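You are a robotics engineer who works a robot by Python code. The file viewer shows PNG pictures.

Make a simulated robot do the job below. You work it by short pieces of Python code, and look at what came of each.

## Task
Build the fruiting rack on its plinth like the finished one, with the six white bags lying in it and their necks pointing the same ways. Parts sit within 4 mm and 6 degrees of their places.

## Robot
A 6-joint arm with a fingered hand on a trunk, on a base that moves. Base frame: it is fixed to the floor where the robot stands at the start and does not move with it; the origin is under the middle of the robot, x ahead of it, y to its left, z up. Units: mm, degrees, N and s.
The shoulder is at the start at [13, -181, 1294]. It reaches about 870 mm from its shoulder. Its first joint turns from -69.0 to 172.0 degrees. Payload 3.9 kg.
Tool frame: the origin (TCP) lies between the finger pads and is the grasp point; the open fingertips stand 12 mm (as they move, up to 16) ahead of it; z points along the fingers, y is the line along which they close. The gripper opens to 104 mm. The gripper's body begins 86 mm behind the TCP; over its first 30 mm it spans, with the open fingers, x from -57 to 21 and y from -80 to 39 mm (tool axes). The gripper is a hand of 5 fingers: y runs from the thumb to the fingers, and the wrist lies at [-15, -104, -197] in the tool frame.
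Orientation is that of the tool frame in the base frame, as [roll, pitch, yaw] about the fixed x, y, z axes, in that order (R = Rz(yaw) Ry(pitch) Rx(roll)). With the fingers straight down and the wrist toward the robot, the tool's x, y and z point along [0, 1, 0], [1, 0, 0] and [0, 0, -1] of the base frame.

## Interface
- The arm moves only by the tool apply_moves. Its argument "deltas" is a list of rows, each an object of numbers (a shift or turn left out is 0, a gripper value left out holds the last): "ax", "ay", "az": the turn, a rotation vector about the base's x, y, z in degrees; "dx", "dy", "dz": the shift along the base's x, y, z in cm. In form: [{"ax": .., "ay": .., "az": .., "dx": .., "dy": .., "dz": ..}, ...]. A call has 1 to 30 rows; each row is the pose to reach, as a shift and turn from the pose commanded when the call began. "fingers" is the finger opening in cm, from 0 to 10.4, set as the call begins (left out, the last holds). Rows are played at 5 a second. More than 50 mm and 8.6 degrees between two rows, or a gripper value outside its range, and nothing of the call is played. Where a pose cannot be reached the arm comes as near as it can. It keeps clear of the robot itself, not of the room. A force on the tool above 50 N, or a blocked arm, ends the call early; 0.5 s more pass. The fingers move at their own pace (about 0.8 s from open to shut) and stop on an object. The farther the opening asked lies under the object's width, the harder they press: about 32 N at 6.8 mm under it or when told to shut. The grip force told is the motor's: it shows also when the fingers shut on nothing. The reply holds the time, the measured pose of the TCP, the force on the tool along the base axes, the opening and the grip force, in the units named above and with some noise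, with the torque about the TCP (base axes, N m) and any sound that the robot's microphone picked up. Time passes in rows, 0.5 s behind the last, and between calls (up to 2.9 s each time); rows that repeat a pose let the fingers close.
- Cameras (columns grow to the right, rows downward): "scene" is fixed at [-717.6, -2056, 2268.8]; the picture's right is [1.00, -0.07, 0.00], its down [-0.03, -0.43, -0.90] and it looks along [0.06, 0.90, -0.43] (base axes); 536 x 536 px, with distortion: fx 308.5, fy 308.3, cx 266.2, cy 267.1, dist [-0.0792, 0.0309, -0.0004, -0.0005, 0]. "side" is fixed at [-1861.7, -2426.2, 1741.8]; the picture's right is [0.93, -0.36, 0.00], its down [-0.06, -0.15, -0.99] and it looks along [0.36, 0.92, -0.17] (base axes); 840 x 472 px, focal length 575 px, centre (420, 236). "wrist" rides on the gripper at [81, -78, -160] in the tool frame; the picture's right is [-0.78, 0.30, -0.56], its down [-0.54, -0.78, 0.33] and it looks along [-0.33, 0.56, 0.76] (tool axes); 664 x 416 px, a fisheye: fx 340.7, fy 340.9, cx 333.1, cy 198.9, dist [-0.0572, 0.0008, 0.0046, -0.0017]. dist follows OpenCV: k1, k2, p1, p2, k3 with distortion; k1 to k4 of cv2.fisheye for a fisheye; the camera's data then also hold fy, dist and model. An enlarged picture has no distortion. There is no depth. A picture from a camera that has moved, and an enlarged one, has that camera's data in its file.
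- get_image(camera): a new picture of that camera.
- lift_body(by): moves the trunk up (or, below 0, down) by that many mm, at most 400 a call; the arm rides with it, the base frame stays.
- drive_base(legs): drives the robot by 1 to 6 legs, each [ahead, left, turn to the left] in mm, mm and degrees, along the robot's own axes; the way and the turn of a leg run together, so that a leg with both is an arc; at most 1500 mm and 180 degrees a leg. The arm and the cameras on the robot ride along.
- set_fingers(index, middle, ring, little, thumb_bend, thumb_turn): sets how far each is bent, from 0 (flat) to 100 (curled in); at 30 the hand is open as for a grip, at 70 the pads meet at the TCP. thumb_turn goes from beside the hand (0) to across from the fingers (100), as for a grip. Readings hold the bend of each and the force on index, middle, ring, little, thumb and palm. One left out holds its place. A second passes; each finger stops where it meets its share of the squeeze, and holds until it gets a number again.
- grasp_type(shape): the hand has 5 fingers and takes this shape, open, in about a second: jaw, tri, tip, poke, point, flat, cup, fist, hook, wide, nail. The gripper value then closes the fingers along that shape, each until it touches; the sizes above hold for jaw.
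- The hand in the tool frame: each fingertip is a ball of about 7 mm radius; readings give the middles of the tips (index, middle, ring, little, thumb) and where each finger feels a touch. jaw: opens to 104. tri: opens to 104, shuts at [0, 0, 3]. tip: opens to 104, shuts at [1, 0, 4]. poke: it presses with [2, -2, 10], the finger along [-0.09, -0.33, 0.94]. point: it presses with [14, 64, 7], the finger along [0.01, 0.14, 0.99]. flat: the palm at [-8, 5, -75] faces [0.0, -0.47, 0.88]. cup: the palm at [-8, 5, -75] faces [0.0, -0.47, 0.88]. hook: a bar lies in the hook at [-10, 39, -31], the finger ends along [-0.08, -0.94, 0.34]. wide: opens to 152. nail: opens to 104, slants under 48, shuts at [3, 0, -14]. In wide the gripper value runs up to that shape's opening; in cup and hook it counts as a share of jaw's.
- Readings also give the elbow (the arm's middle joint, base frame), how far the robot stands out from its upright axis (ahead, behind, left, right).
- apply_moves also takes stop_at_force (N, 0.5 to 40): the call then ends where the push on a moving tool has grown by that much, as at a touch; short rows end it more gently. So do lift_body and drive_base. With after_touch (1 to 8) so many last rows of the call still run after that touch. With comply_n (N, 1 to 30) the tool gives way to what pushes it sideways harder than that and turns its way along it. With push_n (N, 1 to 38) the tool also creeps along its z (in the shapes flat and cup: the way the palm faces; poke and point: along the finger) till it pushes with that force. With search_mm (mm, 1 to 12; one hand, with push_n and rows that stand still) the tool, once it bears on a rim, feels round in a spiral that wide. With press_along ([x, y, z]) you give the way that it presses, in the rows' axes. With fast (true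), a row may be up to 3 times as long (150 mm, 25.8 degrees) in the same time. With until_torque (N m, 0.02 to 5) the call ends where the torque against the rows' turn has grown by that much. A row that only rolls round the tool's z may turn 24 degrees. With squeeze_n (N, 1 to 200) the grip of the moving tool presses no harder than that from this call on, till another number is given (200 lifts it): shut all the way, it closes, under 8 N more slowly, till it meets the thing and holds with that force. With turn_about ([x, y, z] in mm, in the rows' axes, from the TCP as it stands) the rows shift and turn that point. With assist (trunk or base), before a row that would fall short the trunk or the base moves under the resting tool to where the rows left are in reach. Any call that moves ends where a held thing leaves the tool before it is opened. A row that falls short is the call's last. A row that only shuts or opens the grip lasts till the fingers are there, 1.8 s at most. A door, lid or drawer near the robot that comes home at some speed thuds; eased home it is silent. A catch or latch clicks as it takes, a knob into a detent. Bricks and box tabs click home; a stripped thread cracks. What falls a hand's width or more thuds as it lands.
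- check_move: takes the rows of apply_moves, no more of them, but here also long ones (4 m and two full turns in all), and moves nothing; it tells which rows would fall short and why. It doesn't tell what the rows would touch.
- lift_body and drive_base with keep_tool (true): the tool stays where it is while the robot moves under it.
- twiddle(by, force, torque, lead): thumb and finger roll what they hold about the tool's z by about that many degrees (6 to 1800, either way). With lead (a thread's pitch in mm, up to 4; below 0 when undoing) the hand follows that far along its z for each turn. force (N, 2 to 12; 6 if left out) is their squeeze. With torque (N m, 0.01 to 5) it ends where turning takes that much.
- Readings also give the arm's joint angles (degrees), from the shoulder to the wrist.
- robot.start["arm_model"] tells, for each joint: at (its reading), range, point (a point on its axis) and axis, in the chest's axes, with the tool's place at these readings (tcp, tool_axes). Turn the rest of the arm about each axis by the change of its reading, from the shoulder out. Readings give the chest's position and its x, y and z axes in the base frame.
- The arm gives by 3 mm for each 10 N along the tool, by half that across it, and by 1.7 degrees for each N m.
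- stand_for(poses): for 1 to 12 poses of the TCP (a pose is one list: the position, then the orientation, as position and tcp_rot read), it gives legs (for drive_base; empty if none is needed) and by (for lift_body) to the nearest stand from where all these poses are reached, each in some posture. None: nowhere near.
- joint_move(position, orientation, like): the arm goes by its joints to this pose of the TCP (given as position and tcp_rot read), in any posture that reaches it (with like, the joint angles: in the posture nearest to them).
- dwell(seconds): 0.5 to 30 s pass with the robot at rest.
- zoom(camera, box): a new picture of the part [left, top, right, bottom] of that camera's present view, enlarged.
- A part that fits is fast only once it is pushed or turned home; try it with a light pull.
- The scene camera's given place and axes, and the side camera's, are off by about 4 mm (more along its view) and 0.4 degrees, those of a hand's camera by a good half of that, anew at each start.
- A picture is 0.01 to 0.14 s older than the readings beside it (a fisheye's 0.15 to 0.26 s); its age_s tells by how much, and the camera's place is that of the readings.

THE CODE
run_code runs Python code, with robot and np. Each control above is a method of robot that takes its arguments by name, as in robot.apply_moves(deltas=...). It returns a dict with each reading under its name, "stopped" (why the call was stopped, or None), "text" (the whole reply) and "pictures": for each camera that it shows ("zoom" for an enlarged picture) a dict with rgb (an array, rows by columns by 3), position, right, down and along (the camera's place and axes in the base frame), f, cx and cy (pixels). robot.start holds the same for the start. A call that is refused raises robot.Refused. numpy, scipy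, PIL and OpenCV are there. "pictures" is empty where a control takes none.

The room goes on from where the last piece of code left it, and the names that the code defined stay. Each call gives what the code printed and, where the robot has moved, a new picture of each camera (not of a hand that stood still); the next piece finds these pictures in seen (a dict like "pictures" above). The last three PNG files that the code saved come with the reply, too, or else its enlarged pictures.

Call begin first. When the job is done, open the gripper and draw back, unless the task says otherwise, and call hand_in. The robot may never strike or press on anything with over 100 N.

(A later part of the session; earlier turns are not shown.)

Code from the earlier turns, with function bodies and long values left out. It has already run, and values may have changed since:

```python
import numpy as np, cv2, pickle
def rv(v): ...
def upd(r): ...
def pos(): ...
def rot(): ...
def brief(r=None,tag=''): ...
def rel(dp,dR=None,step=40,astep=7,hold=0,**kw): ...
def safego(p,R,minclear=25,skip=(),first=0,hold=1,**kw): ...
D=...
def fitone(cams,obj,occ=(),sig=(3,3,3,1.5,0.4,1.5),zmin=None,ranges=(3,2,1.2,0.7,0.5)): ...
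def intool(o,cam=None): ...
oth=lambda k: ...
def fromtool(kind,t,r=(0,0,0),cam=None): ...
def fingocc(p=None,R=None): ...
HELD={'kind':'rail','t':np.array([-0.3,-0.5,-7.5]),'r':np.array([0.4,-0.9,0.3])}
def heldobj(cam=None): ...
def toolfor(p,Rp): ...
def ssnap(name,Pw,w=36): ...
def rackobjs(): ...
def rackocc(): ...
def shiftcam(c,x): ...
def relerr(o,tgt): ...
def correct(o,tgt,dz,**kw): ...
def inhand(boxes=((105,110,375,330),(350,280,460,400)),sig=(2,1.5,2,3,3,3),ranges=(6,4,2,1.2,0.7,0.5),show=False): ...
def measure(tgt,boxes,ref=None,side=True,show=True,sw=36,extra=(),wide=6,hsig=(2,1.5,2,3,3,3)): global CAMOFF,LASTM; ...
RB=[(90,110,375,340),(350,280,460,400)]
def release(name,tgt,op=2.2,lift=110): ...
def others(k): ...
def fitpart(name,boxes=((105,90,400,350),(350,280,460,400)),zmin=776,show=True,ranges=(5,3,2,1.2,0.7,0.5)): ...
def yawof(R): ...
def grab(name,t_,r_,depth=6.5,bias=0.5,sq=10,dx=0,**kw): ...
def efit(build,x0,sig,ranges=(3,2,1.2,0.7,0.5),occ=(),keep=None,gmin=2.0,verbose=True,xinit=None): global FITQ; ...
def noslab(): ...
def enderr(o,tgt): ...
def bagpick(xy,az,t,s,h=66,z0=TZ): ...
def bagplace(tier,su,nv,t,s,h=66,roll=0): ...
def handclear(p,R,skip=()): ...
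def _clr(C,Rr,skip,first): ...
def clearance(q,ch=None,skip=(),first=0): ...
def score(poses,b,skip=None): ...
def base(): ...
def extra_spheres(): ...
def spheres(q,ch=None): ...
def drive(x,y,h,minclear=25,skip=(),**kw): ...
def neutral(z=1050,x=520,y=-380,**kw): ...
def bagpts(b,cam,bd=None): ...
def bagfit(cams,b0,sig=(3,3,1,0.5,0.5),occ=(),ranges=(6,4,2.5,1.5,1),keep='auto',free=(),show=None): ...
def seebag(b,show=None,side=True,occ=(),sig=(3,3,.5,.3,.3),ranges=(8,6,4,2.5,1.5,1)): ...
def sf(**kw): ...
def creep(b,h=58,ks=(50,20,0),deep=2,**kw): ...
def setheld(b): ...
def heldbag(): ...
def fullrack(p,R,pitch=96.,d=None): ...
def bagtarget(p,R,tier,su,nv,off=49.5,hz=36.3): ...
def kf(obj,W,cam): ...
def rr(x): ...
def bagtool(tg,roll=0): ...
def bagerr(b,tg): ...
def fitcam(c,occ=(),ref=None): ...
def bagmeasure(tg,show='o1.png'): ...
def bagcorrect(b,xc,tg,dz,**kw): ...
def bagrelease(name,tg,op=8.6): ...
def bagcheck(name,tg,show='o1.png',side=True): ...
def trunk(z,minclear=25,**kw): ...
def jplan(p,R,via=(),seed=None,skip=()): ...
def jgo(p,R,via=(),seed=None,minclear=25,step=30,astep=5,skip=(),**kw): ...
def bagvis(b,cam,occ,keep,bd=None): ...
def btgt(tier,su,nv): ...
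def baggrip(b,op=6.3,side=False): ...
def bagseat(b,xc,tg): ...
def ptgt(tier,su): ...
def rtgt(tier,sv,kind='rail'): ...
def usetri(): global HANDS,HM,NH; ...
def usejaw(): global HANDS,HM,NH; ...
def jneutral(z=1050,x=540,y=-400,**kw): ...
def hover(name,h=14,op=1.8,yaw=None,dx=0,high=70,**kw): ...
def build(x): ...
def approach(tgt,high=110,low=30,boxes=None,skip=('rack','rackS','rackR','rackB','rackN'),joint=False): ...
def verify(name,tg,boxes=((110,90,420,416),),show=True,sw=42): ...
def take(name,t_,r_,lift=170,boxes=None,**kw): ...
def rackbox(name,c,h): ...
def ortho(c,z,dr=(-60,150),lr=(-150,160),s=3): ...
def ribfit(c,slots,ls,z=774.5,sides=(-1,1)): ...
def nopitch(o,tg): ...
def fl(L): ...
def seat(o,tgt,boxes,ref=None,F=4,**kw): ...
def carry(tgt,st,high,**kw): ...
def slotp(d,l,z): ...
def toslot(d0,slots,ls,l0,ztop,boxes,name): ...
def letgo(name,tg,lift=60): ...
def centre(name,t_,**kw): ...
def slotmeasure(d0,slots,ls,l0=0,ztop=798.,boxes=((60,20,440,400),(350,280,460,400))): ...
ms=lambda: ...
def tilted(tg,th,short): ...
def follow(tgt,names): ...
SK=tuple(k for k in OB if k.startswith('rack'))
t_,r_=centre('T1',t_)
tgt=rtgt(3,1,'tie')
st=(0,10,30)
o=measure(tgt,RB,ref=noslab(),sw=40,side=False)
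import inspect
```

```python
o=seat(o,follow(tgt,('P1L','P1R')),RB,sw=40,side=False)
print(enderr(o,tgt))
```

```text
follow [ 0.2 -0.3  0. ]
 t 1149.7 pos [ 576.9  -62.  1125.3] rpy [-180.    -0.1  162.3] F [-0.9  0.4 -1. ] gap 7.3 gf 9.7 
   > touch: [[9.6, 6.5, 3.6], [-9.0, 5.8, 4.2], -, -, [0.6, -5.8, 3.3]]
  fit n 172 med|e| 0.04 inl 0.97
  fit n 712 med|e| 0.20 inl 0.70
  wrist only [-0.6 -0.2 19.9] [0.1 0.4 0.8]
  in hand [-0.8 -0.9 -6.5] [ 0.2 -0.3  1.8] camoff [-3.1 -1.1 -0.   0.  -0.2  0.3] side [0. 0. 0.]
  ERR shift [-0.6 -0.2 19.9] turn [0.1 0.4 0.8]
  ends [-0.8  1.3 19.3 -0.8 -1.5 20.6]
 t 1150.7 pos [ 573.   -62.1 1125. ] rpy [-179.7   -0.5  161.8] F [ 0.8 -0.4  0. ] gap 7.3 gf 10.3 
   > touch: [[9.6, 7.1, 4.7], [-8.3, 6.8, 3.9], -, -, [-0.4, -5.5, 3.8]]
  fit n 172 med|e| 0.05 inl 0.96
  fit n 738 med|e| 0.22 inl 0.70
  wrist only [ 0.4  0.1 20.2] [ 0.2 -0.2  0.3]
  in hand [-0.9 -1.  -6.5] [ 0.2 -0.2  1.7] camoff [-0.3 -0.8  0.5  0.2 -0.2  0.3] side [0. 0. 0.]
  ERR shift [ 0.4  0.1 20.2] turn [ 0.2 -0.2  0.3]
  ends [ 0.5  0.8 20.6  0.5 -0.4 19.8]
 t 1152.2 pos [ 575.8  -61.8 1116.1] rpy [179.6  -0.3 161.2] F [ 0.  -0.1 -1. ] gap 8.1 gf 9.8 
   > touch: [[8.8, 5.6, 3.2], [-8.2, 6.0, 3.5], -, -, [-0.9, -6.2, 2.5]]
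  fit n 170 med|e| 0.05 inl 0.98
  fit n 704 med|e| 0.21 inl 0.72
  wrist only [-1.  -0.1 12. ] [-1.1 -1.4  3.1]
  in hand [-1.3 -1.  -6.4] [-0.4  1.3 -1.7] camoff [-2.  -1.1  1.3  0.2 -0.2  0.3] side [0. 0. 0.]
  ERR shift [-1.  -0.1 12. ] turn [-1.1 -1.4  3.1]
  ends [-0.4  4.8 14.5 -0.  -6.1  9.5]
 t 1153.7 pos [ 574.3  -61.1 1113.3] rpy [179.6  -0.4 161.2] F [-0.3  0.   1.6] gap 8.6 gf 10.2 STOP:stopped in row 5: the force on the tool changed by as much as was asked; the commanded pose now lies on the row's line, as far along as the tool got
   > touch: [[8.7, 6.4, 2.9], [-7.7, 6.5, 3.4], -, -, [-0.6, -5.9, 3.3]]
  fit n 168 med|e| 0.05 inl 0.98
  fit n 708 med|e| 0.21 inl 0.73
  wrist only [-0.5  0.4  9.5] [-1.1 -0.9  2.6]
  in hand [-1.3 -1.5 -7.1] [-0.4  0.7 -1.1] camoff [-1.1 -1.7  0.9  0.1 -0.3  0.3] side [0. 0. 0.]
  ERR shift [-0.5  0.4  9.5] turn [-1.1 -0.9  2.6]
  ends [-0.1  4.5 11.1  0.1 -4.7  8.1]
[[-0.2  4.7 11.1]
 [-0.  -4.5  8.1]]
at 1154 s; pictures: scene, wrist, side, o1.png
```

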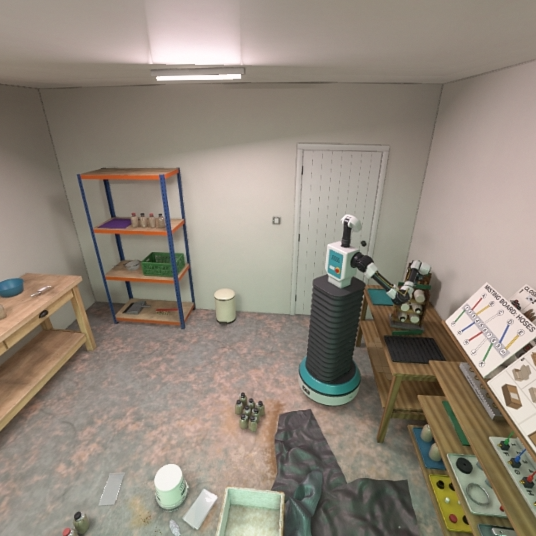

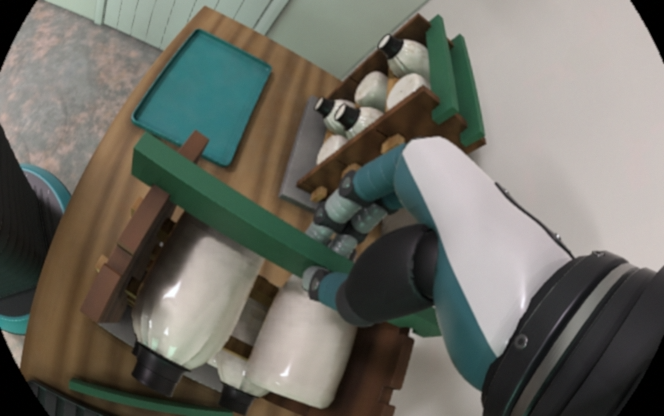

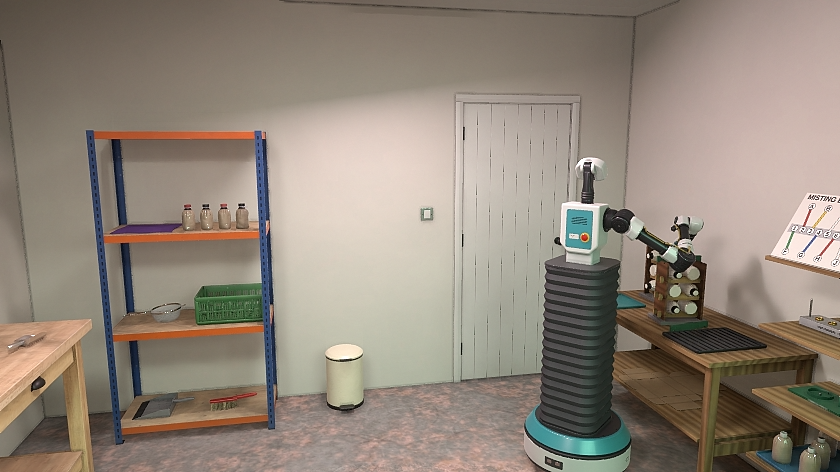

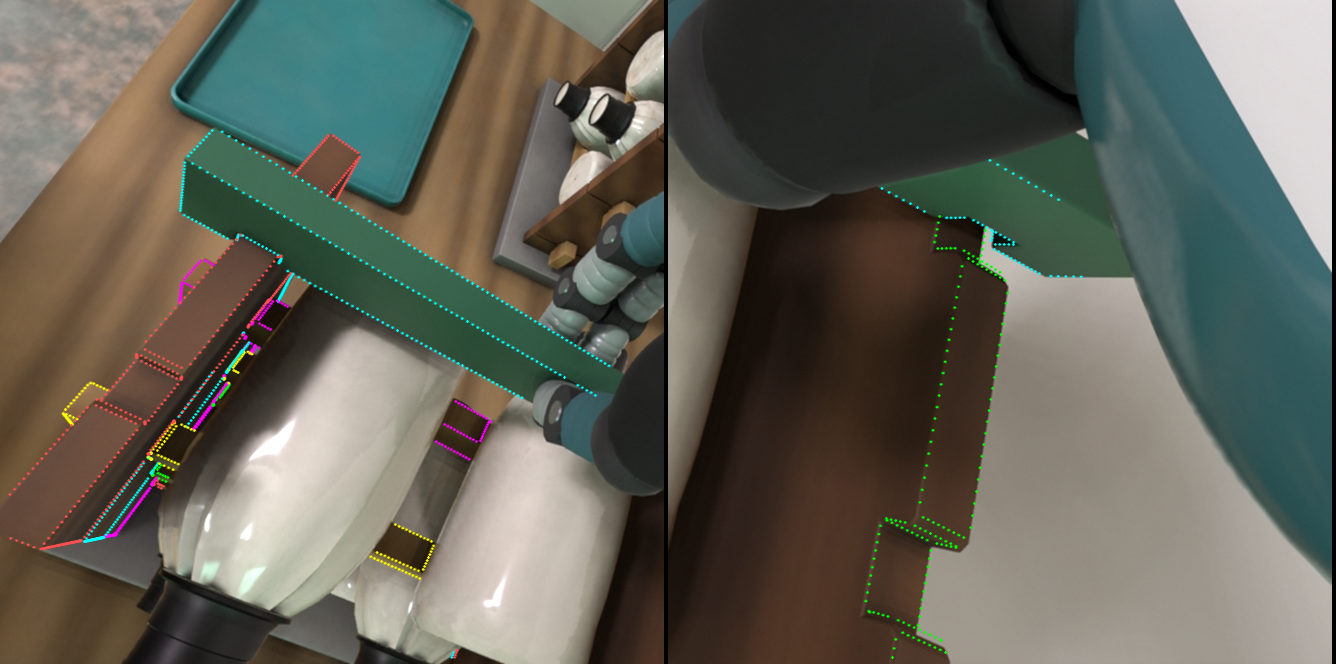

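```python
print(D)
import os,glob
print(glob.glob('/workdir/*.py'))
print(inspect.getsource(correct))
os.system("grep -n -A14 'def enderr\|def release\|def verify' /workdir/*.py")
import subprocess
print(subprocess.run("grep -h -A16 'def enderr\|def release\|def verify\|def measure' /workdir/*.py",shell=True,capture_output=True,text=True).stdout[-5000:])
```

```text
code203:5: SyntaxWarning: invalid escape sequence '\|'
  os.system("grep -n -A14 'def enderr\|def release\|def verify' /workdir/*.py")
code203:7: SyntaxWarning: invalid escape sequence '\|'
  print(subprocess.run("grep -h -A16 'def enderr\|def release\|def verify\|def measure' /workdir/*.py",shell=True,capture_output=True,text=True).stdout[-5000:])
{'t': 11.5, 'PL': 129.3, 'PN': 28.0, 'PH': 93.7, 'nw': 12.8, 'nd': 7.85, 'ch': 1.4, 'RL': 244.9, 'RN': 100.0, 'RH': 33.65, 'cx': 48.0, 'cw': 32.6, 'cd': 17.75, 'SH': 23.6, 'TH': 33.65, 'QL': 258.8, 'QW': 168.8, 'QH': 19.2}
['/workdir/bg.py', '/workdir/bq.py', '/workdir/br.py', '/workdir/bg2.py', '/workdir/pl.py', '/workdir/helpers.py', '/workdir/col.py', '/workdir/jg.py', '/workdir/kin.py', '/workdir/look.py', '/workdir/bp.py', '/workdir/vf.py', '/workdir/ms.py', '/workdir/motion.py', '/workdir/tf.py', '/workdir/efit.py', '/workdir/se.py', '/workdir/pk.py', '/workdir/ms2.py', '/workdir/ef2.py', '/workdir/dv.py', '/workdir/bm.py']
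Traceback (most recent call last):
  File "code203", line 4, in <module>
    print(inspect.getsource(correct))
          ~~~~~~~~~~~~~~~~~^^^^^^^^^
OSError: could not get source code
at 1154 s; pictures: none, as the robot has not moved
```

```python
import subprocess,re
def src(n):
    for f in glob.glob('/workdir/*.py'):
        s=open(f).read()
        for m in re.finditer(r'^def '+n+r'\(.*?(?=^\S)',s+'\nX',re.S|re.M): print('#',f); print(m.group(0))
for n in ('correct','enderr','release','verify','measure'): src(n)
```

```text
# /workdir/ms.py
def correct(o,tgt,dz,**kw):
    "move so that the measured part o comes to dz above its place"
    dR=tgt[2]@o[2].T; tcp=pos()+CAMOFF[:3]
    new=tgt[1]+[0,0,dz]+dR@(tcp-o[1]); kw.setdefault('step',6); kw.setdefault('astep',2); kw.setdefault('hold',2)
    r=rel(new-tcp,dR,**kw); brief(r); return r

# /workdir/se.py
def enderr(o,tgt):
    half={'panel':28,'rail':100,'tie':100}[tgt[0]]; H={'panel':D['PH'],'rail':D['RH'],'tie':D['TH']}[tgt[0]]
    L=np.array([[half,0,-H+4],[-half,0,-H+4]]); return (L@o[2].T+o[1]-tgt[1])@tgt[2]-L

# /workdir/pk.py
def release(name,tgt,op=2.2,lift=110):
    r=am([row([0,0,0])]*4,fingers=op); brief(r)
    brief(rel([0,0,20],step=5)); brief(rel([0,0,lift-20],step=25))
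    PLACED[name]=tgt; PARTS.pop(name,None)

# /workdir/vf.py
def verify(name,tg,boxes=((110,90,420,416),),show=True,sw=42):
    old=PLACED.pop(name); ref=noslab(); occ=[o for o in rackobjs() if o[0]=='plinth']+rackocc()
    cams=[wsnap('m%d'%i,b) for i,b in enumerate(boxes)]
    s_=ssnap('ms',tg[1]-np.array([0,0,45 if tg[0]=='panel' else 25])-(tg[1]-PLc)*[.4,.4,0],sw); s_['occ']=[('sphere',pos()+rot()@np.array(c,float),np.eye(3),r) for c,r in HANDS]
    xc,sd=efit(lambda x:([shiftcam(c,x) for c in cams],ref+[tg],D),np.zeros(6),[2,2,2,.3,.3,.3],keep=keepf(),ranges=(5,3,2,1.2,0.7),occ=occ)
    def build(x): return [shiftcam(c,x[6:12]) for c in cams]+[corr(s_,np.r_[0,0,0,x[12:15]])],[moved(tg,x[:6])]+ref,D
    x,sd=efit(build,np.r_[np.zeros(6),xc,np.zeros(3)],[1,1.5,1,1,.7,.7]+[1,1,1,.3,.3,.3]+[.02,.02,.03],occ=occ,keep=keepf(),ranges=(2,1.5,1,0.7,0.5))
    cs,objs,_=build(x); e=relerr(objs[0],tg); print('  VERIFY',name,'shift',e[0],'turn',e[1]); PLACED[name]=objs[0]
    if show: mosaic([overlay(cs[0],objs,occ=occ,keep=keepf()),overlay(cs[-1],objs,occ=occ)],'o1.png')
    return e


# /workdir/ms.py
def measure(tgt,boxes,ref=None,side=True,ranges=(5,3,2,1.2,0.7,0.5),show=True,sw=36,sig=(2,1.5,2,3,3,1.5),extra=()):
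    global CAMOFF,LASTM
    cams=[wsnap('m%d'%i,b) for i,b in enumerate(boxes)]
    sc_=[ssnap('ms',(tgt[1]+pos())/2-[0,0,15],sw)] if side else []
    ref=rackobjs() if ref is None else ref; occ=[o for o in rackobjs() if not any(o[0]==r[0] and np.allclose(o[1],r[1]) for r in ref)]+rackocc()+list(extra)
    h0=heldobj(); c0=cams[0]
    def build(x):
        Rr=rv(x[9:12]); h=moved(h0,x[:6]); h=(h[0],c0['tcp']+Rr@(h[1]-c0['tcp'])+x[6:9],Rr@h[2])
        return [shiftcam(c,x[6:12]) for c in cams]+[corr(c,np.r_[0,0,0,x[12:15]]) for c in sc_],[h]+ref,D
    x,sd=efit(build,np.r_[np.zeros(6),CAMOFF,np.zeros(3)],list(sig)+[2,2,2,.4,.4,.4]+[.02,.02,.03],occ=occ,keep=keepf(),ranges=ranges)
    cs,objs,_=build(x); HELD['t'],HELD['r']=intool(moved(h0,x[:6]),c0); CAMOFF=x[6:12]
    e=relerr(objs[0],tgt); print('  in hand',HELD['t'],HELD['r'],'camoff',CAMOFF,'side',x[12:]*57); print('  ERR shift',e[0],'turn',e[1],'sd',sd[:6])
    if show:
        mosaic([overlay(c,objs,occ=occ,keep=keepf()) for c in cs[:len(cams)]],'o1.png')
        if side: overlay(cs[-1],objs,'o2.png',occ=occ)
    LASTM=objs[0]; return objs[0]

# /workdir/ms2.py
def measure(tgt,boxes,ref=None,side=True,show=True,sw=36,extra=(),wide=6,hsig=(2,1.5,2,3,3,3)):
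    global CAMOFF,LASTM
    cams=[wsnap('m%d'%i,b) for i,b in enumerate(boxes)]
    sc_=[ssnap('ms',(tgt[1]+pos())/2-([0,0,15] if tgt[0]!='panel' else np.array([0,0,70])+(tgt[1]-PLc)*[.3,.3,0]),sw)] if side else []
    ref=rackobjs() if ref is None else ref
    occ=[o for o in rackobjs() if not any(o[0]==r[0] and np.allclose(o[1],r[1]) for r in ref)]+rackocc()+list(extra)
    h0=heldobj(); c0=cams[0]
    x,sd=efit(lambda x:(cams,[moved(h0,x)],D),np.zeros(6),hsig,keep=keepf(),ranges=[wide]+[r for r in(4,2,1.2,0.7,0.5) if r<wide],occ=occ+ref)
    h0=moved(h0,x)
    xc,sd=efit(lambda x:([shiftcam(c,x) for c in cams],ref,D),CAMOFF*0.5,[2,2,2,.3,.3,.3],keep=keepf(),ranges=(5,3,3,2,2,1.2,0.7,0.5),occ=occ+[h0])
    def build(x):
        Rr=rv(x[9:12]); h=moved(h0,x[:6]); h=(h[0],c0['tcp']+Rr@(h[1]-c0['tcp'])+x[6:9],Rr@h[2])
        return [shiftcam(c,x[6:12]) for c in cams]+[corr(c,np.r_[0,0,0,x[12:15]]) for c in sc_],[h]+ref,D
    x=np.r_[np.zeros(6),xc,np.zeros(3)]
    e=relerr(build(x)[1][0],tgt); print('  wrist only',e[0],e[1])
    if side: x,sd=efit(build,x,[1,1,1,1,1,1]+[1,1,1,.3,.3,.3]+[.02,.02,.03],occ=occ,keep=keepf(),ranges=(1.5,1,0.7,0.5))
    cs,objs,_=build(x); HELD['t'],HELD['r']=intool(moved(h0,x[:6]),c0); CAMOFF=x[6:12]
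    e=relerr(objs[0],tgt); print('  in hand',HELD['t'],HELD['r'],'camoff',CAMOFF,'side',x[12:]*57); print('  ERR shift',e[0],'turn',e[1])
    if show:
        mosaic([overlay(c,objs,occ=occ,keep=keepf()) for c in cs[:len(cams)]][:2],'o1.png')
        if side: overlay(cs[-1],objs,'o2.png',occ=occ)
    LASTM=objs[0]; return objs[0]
at 1154 s; pictures: none, as the robot has not moved
```

```python
tf=follow(tgt,('P1L','P1R'))
def ms(**k2):
    o=measure(tf,RB,ref=noslab(),sw=40,side=False,**k2); e=enderr(o,tf); print('  ends',e.ravel()); return o,e
brief(rel([0,0,2.5],step=2,hold=1))
o,e=ms(show=False)
r=correct(o,tf,11.5,step=2,astep=0.5,stop_at_force=3,hold=2)
o,e=ms()
```

```text
follow [ 0.2 -0.3  0. ]
 t 1154.5 pos [ 574.2  -61.9 1116.8] rpy [179.6  -0.4 161.2] F [ 0.2  0.  -0.9] gap 8.6 gf 10.3 
   > touch: [[8.7, 5.4, 2.3], [-7.9, 6.6, 4.6], -, -, [-0.5, -6.3, 2.8]]
  fit n 177 med|e| 0.07 inl 0.96
  fit n 696 med|e| 0.18 inl 0.70
  wrist only [-0.4  0.1 10.4] [-1.2 -0.9  1.9]
  in hand [-0.7 -1.5 -7. ] [-0.6  0.6 -0.5] camoff [-0.4 -0.8 -1.6  0.2 -0.2  0.3] side [0. 0. 0.]
  ERR shift [-0.4  0.1 10.4] turn [-1.2 -0.9  1.9]
  ends [ 0.   2.9 11.8  0.1 -3.9  8.9]
 t 1156.3 pos [ 575.9  -61.4 1117.3] rpy [-179.     0.4  159.4] F [ 0.   0.5 -1.1] gap 8.6 gf 10.3 
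   > touch: [[9.2, 6.3, 3.3], [-9.0, 6.3, 3.9], -, -, [-0.1, -6.0, 3.0]]
  fit n 175 med|e| 0.06 inl 0.98
  fit n 743 med|e| 0.22 inl 0.68
  wrist only [-0.8 -0.1 12.8] [ 0.1 -0.4 -0.5]
  in hand [-0.8 -1.5 -7.2] [-0.8  1.   0.6] camoff [-1.6 -1.3  0.1  0.1 -0.2  0.8] side [0. 0. 0.]
  ERR shift [-0.8 -0.1 12.8] turn [ 0.1 -0.4 -0.5]
  ends [-0.6 -0.9 13.5 -0.6  0.7 12.1]
at 1156 s; pictures: scene, wrist, side, o1.png
```

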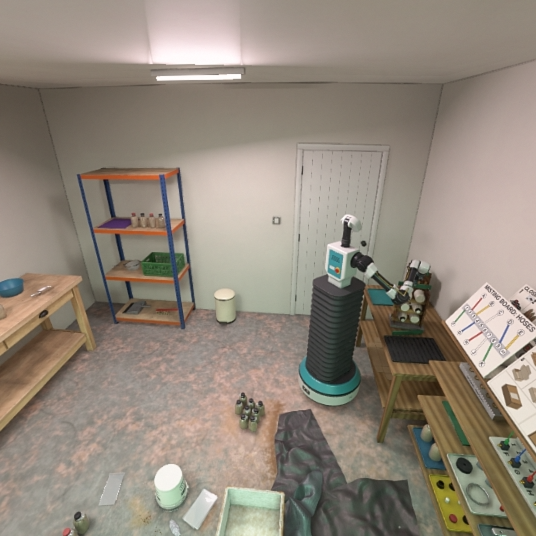

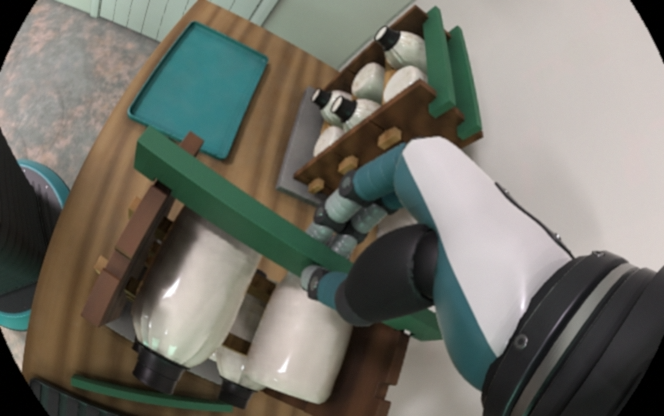

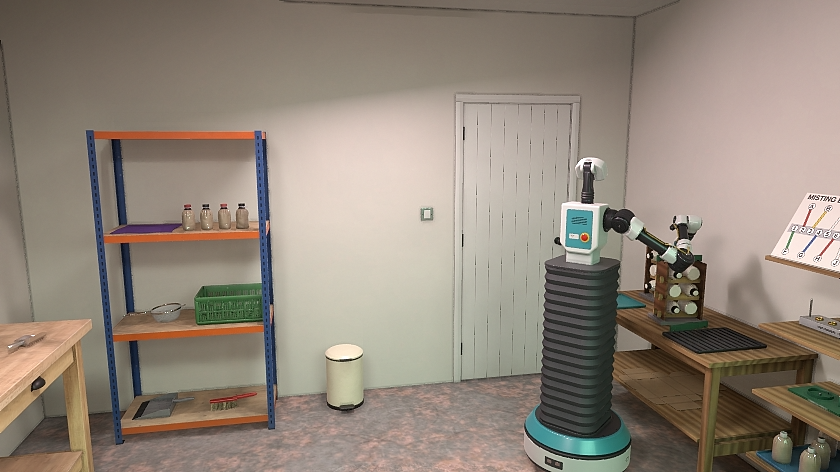

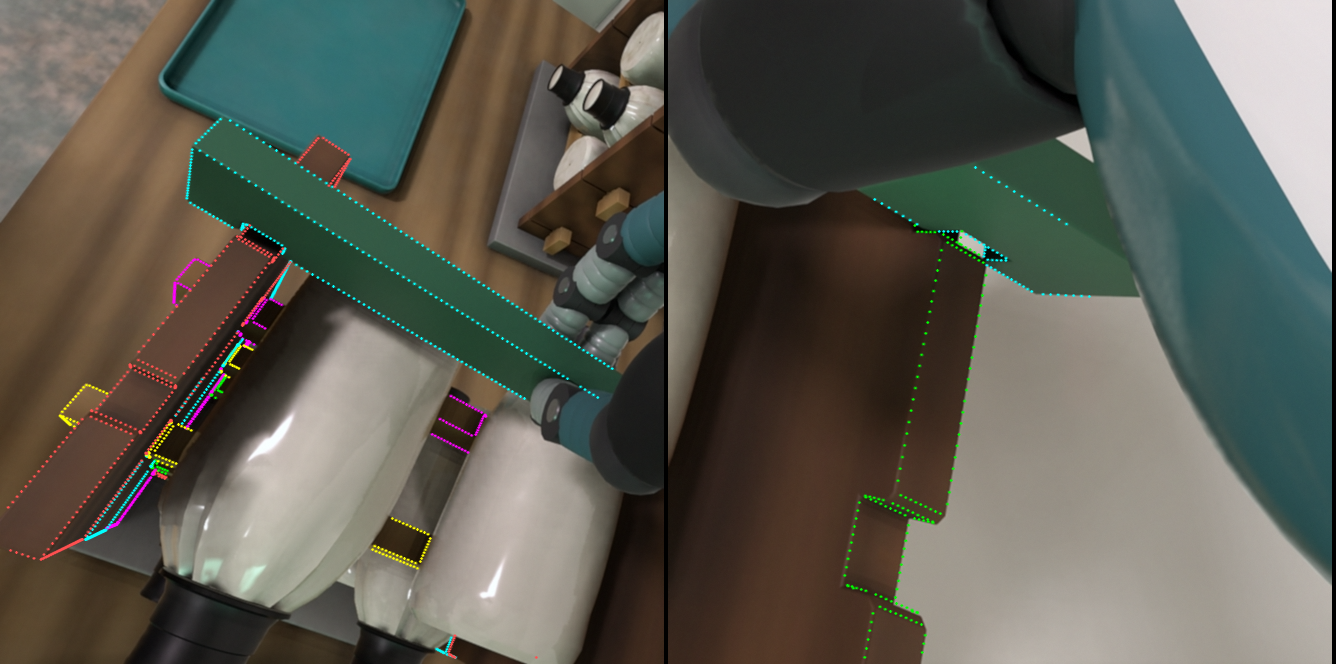

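```python
brief(rel([0,0,-(e[:,2].mean()+2.5)],step=1.5,stop_at_force=4))
o,e=ms(wide=2,hsig=(.7,.7,.7,.4,.4,.9))
```

```text
t 1157.9 pos [ 575.   -63.4 1113.3] rpy [-178.9    0.3  159.3] F [-0.6  0.4  0.5] gap 8.6 gf 9.5 STOP:stopped in row 6: the force on the tool changed by as much as was asked; the commanded pose now lies on the row's line, as far along as the tool got
   > touch: [[9.2, 5.6, 3.0], [-9.6, 5.2, 3.6], -, -, [-0.6, -6.0, 3.0]]
  fit n 161 med|e| 0.06 inl 0.98
  fit n 742 med|e| 0.22 inl 0.67
  wrist only [-0.1  0.3  9.4] [ 0.1 -0.7 -1.6]
  in hand [-0.7 -1.5 -7.2] [-0.7  1.2  1.2] camoff [-1.4  0.4  0.7  0.2 -0.3  0.4] side [0. 0. 0.]
  ERR shift [-0.1  0.3  9.4] turn [ 0.1 -0.7 -1.6]
  ends [ 0.2 -2.5 10.6  0.3  3.2  8.2]
at 1158 s; pictures: scene, wrist, side, o1.png
```

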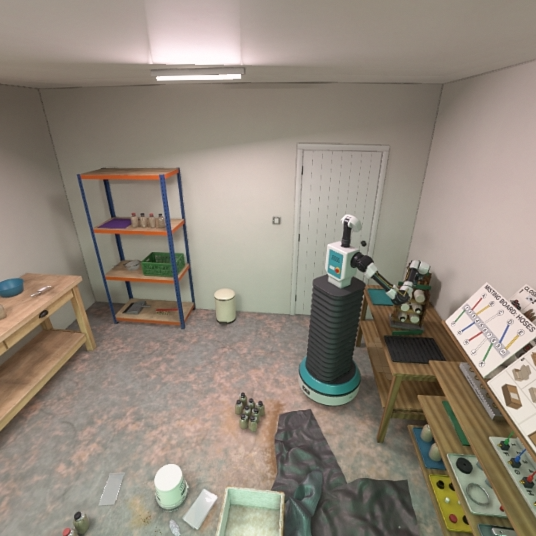

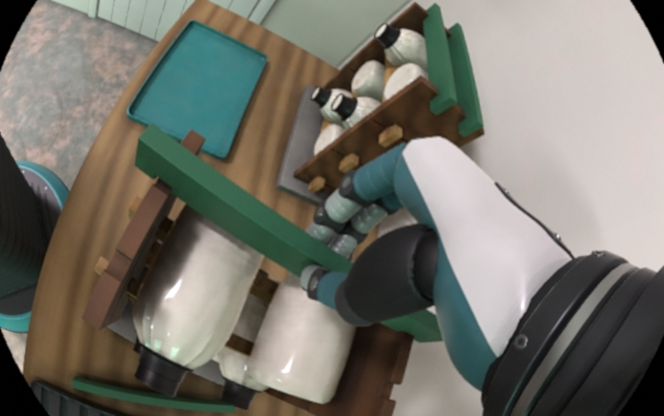

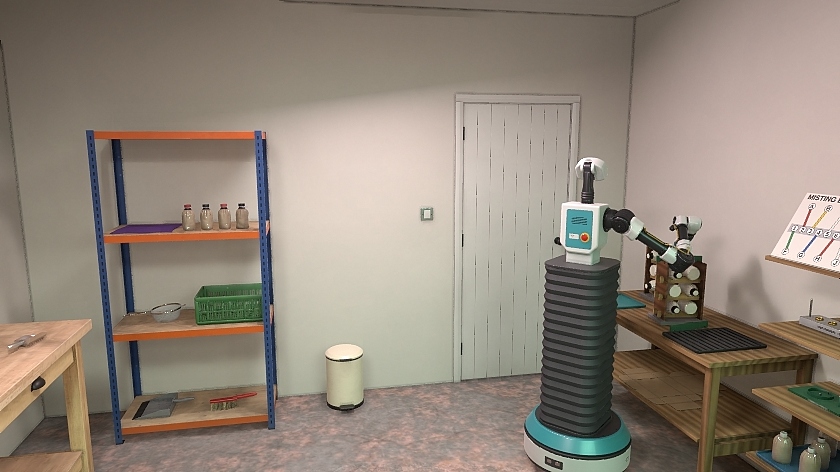

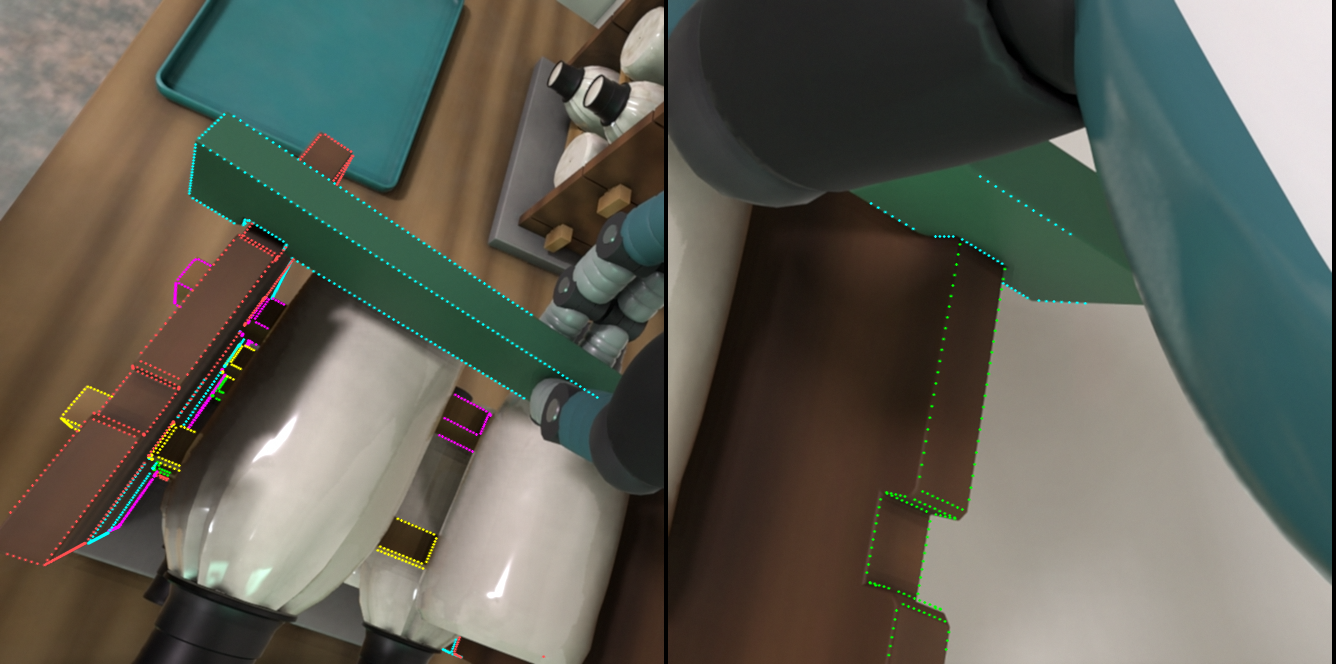

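```python
r=correct(o,tf,9.0,step=0.6,astep=0.25,stop_at_force=4,hold=2)
o,e=ms(wide=3,hsig=(.7,.7,.7,.4,.6,1.5))
```

```text
t 1160.1 pos [ 574.7  -60.7 1113.6] rpy [-179.4    1.1  161. ] F [0.7 0.2 0.6] gap 8.8 gf 10.0 
   > touch: [[9.1, 7.1, 2.5], [-9.1, 6.1, 4.6], -, -, [-0.5, -5.8, 2.9]]
  fit n 166 med|e| 0.12 inl 0.78
  fit n 739 med|e| 0.21 inl 0.68
  wrist only [-0.4 -1.8  9.2] [ 1.1 -1.3 -1.2]
  in hand [-1.2 -0.7 -7.6] [0.6 2.5 2.4] camoff [-0.8 -0.9 -0.2  0.1 -0.2  0.2] side [0. 0. 0.]
  ERR shift [-0.4 -1.8  9.2] turn [ 1.1 -1.3 -1.2]
  ends [ 0.2 -3.4 11.4  0.3  0.8  7.1]
at 1160 s; pictures: scene, wrist, side, o1.png
```

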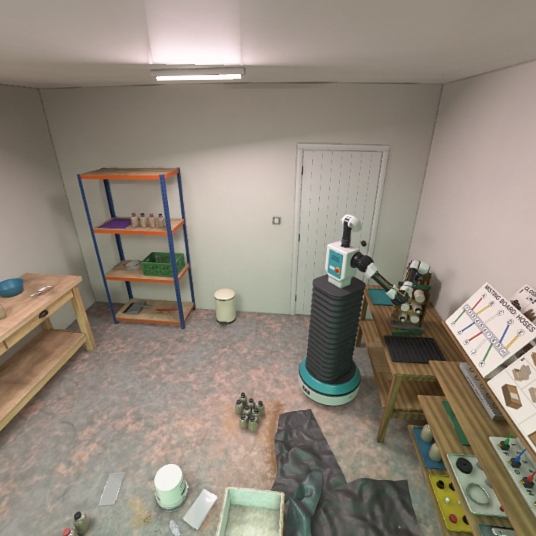

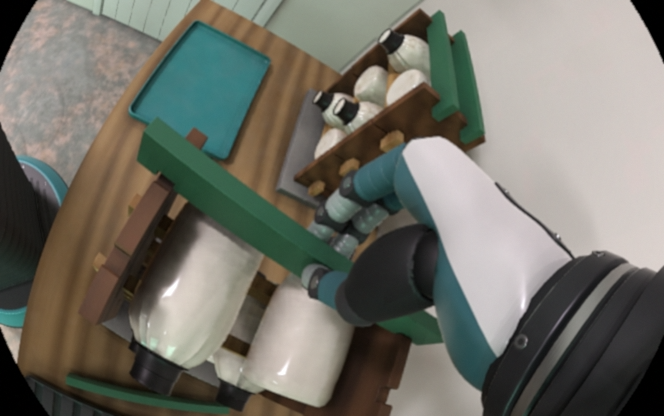

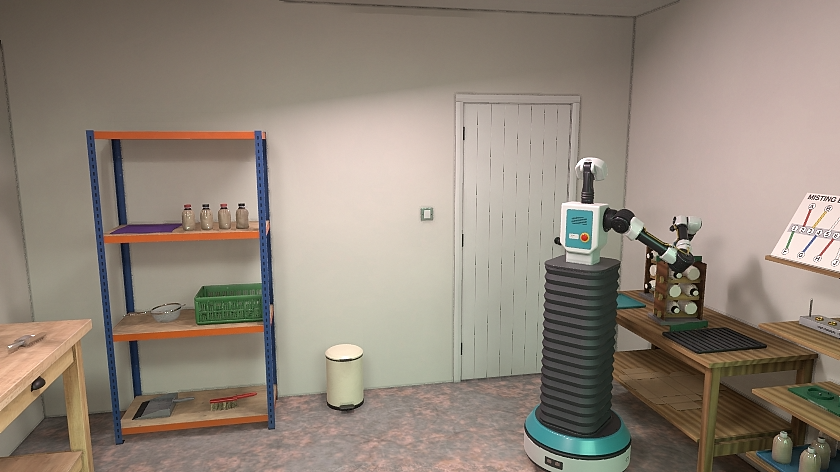

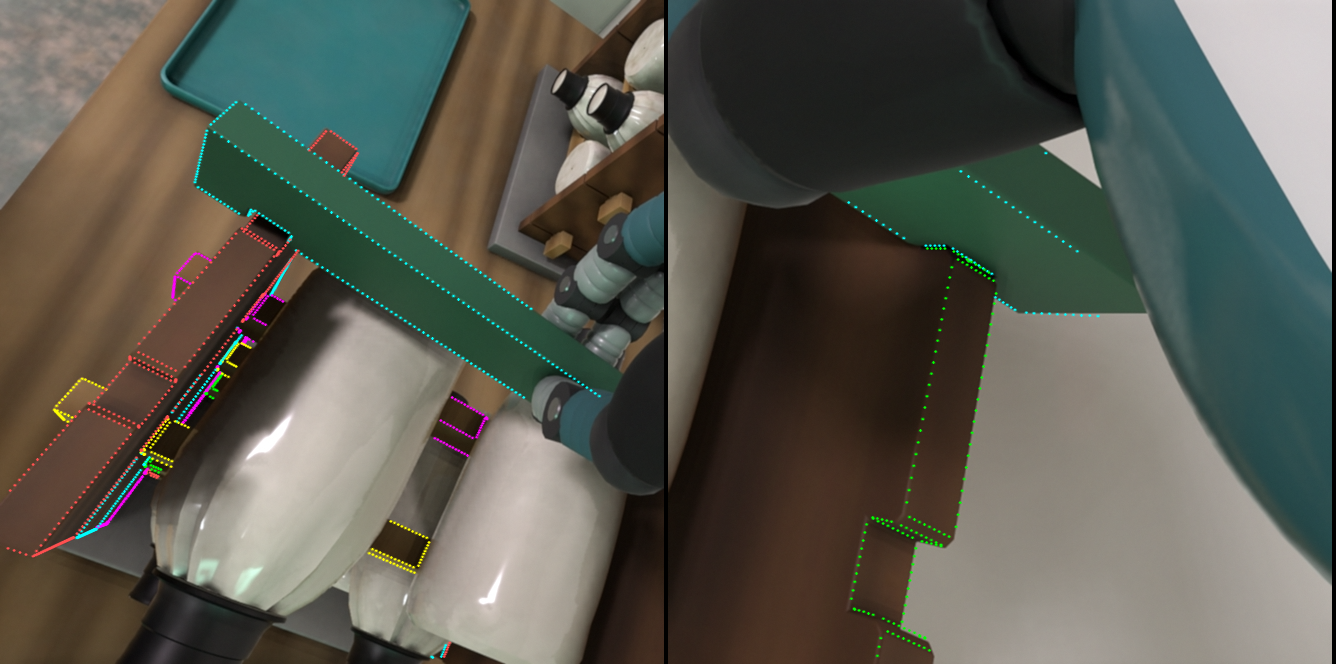

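```python
d=tf[2]@np.array([0,1.6,0])+[0,0,-1.0]
brief(rel(d,rv(np.array([0,0,0.9])),step=0.6,astep=0.3,stop_at_force=4,hold=2))
o,e=ms(wide=3,hsig=(.7,.7,.7,.6,.8,1.5))
```

```text
t 1161.5 pos [ 574.6  -63.5 1113.1] rpy [-179.     1.1  161.9] F [-1.  -0.2 -0.5] gap 8.9 gf 10.2 
   > touch: [[9.7, 6.5, 3.2], [-8.9, 5.9, 3.8], -, -, [0.3, -6.1, 2.2]]
  fit n 164 med|e| 0.05 inl 0.95
  fit n 744 med|e| 0.21 inl 0.70
  wrist only [-0.6  0.4  7.9] [2.  0.2 0.1]
  in hand [-1.4 -0.8 -7.7] [1.1 1.1 2. ] camoff [-1.5 -0.3 -1.1  0.  -0.2  0.3] side [0. 0. 0.]
  ERR shift [-0.6  0.4  7.9] turn [2.  0.2 0.1]
  ends [-0.7  1.6  7.7 -0.7  1.3  8.3]
at 1162 s; pictures: scene, wrist, side, o1.png
```

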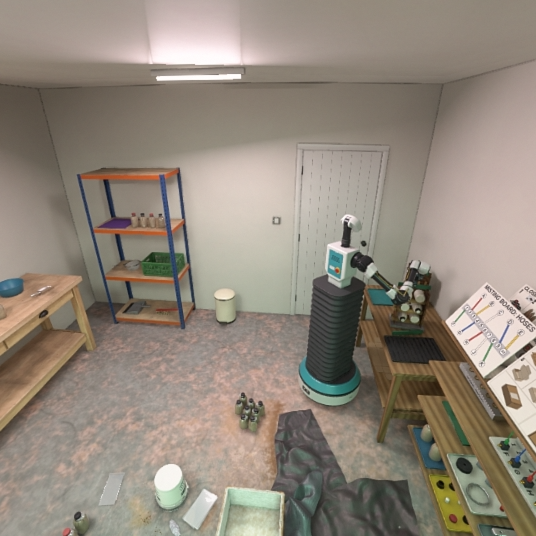

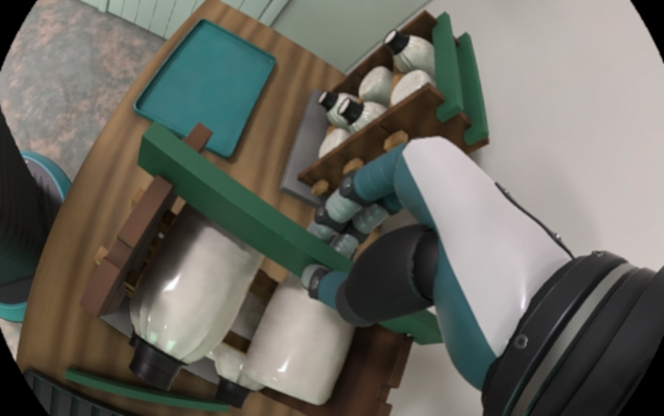

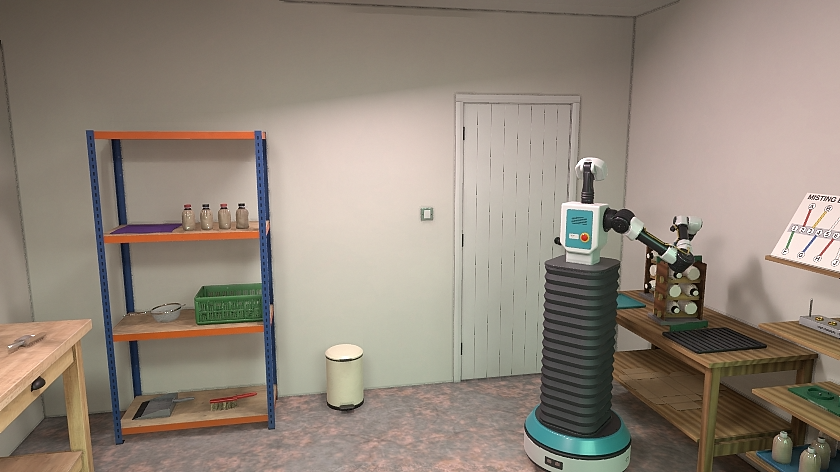

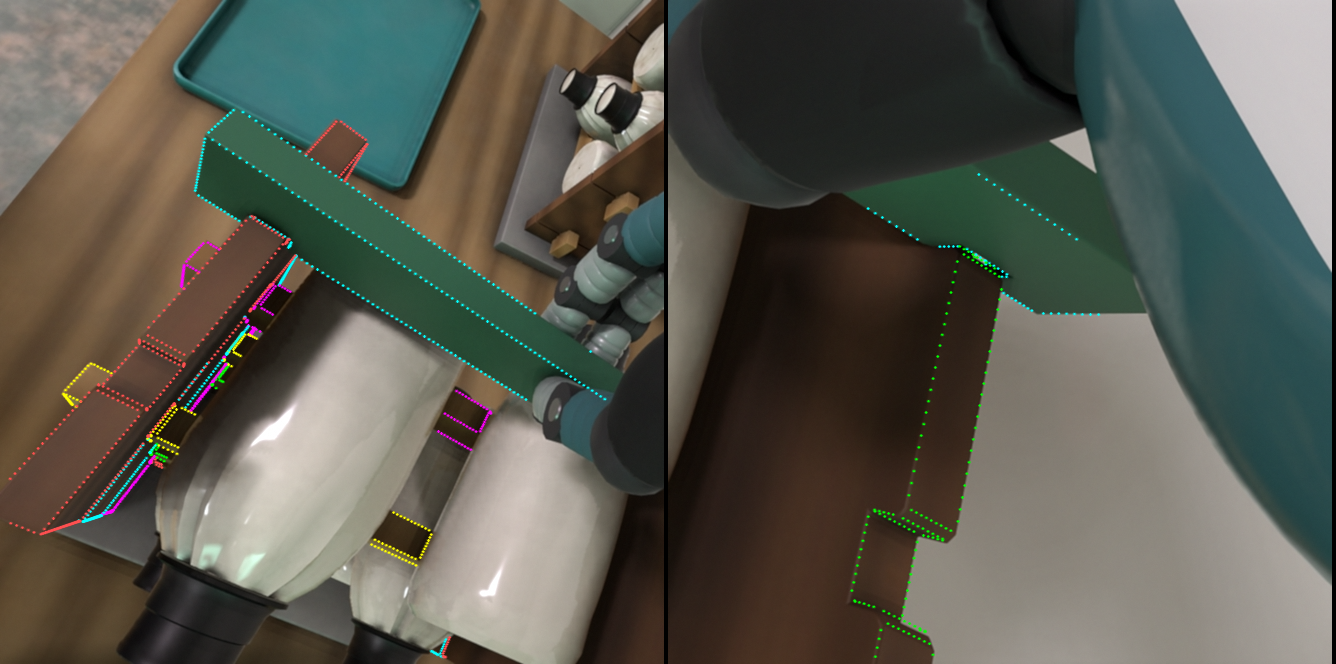

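```python
d=tf[2]@np.array([0.3,-0.9,0])+[0,0,-2.0]
brief(rel(d,rv(tf[2]@np.array([-0.8,0,0])),step=0.7,astep=0.3,stop_at_force=4,hold=2))
o,e=ms(wide=3,hsig=(.7,.7,.7,.6,.8,1.5))
```

```text
t 1163.1 pos [ 575.2  -61.8 1110.4] rpy [179.9   1.3 161.9] F [ 0.7 -0.5 -0.1] gap 8.9 gf 10.1 
   > touch: [[8.8, 6.7, 2.3], [-8.3, 6.0, 3.7], -, -, [-0.4, -7.2, 3.4]]
  fit n 168 med|e| 0.05 inl 0.95
  fit n 739 med|e| 0.21 inl 0.69
  wrist only [-0.1 -0.4  6.6] [1.1 0.8 0.6]
  in hand [-1.4 -0.7 -7.7] [1.5 0.6 1.5] camoff [-2.2 -0.9  0.3  0.2 -0.1  0.3] side [0. 0. 0.]
  ERR shift [-0.1 -0.4  6.6] turn [1.1 0.8 0.6]
  ends [-0.5  1.2  5.3 -0.4 -0.8  7.9]
at 1163 s; pictures: scene, wrist, side, o1.png
```

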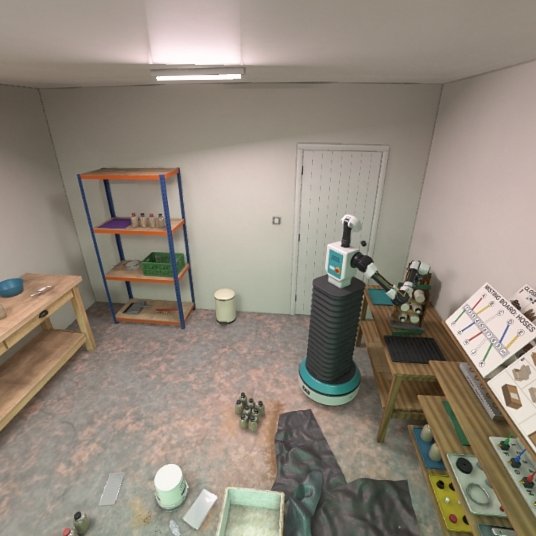

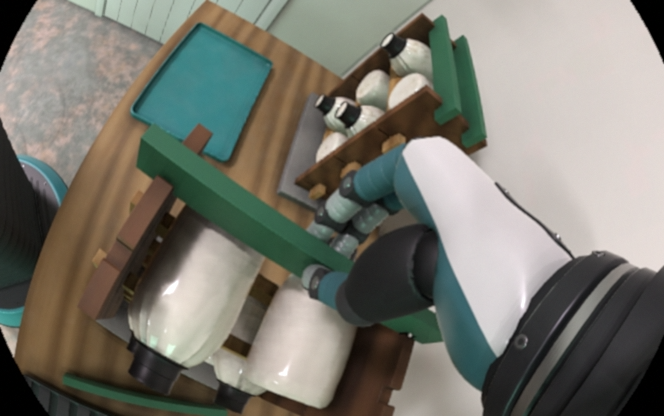

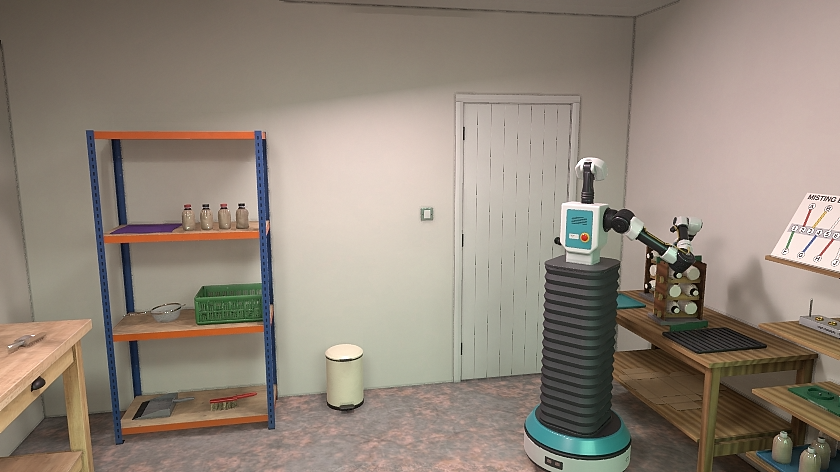

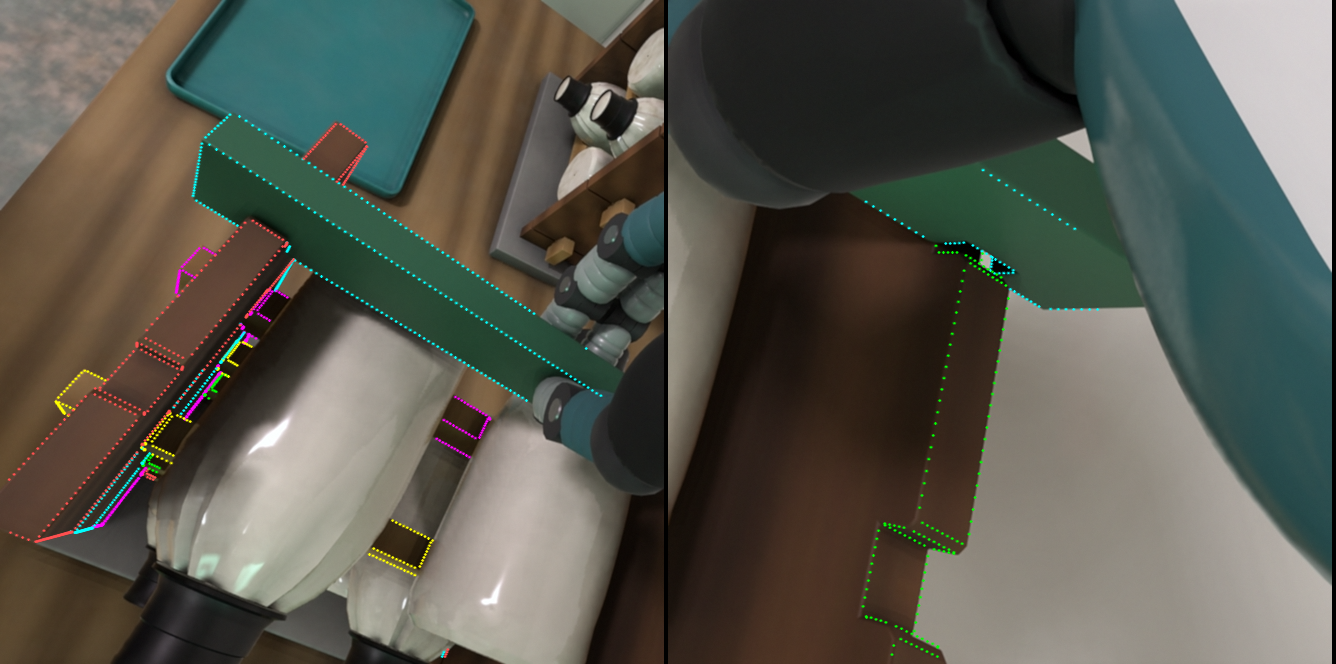

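```python
d=tf[2]@np.array([0,0.3,0])+[0,0,-8.5]
brief(rel(d,rv(tf[2]@np.array([-0.5,-0.5,-0.3])),step=1.0,astep=0.3,stop_at_force=4,hold=2))
o,e=ms(wide=3,hsig=(.7,.7,.7,.6,.8,1.5))
```

```text
t 1165.5 pos [ 573.1  -62.3 1106.5] rpy [179.8   1.1 161.8] F [-0.1 -1.1  0.9] gap 9.3 gf 10.1 STOP:stopped in row 9: the force on the tool changed by as much as was asked; the commanded pose now lies on the row's line, as far along as the tool got
   > touch: [[9.5, 7.2, 3.6], [-9.1, 5.8, 4.5], -, -, [-0.3, -6.4, 2.9]]
  fit n 152 med|e| 0.09 inl 0.98
  fit n 738 med|e| 0.19 inl 0.77
  wrist only [-0.2  0.2  1.2] [-0.1 -0.3  0.2]
  in hand [-1.1 -0.5 -7.3] [0.4 1.6 1.8] camoff [-0.  -1.3 -0.9  0.2 -0.3  0.3] side [0. 0. 0.]
  ERR shift [-0.2  0.2  1.2] turn [-0.1 -0.3  0.2]
  ends [ 0.   0.5  1.7  0.  -0.1  0.6]
at 1165 s; pictures: scene, wrist, side, o1.png
```

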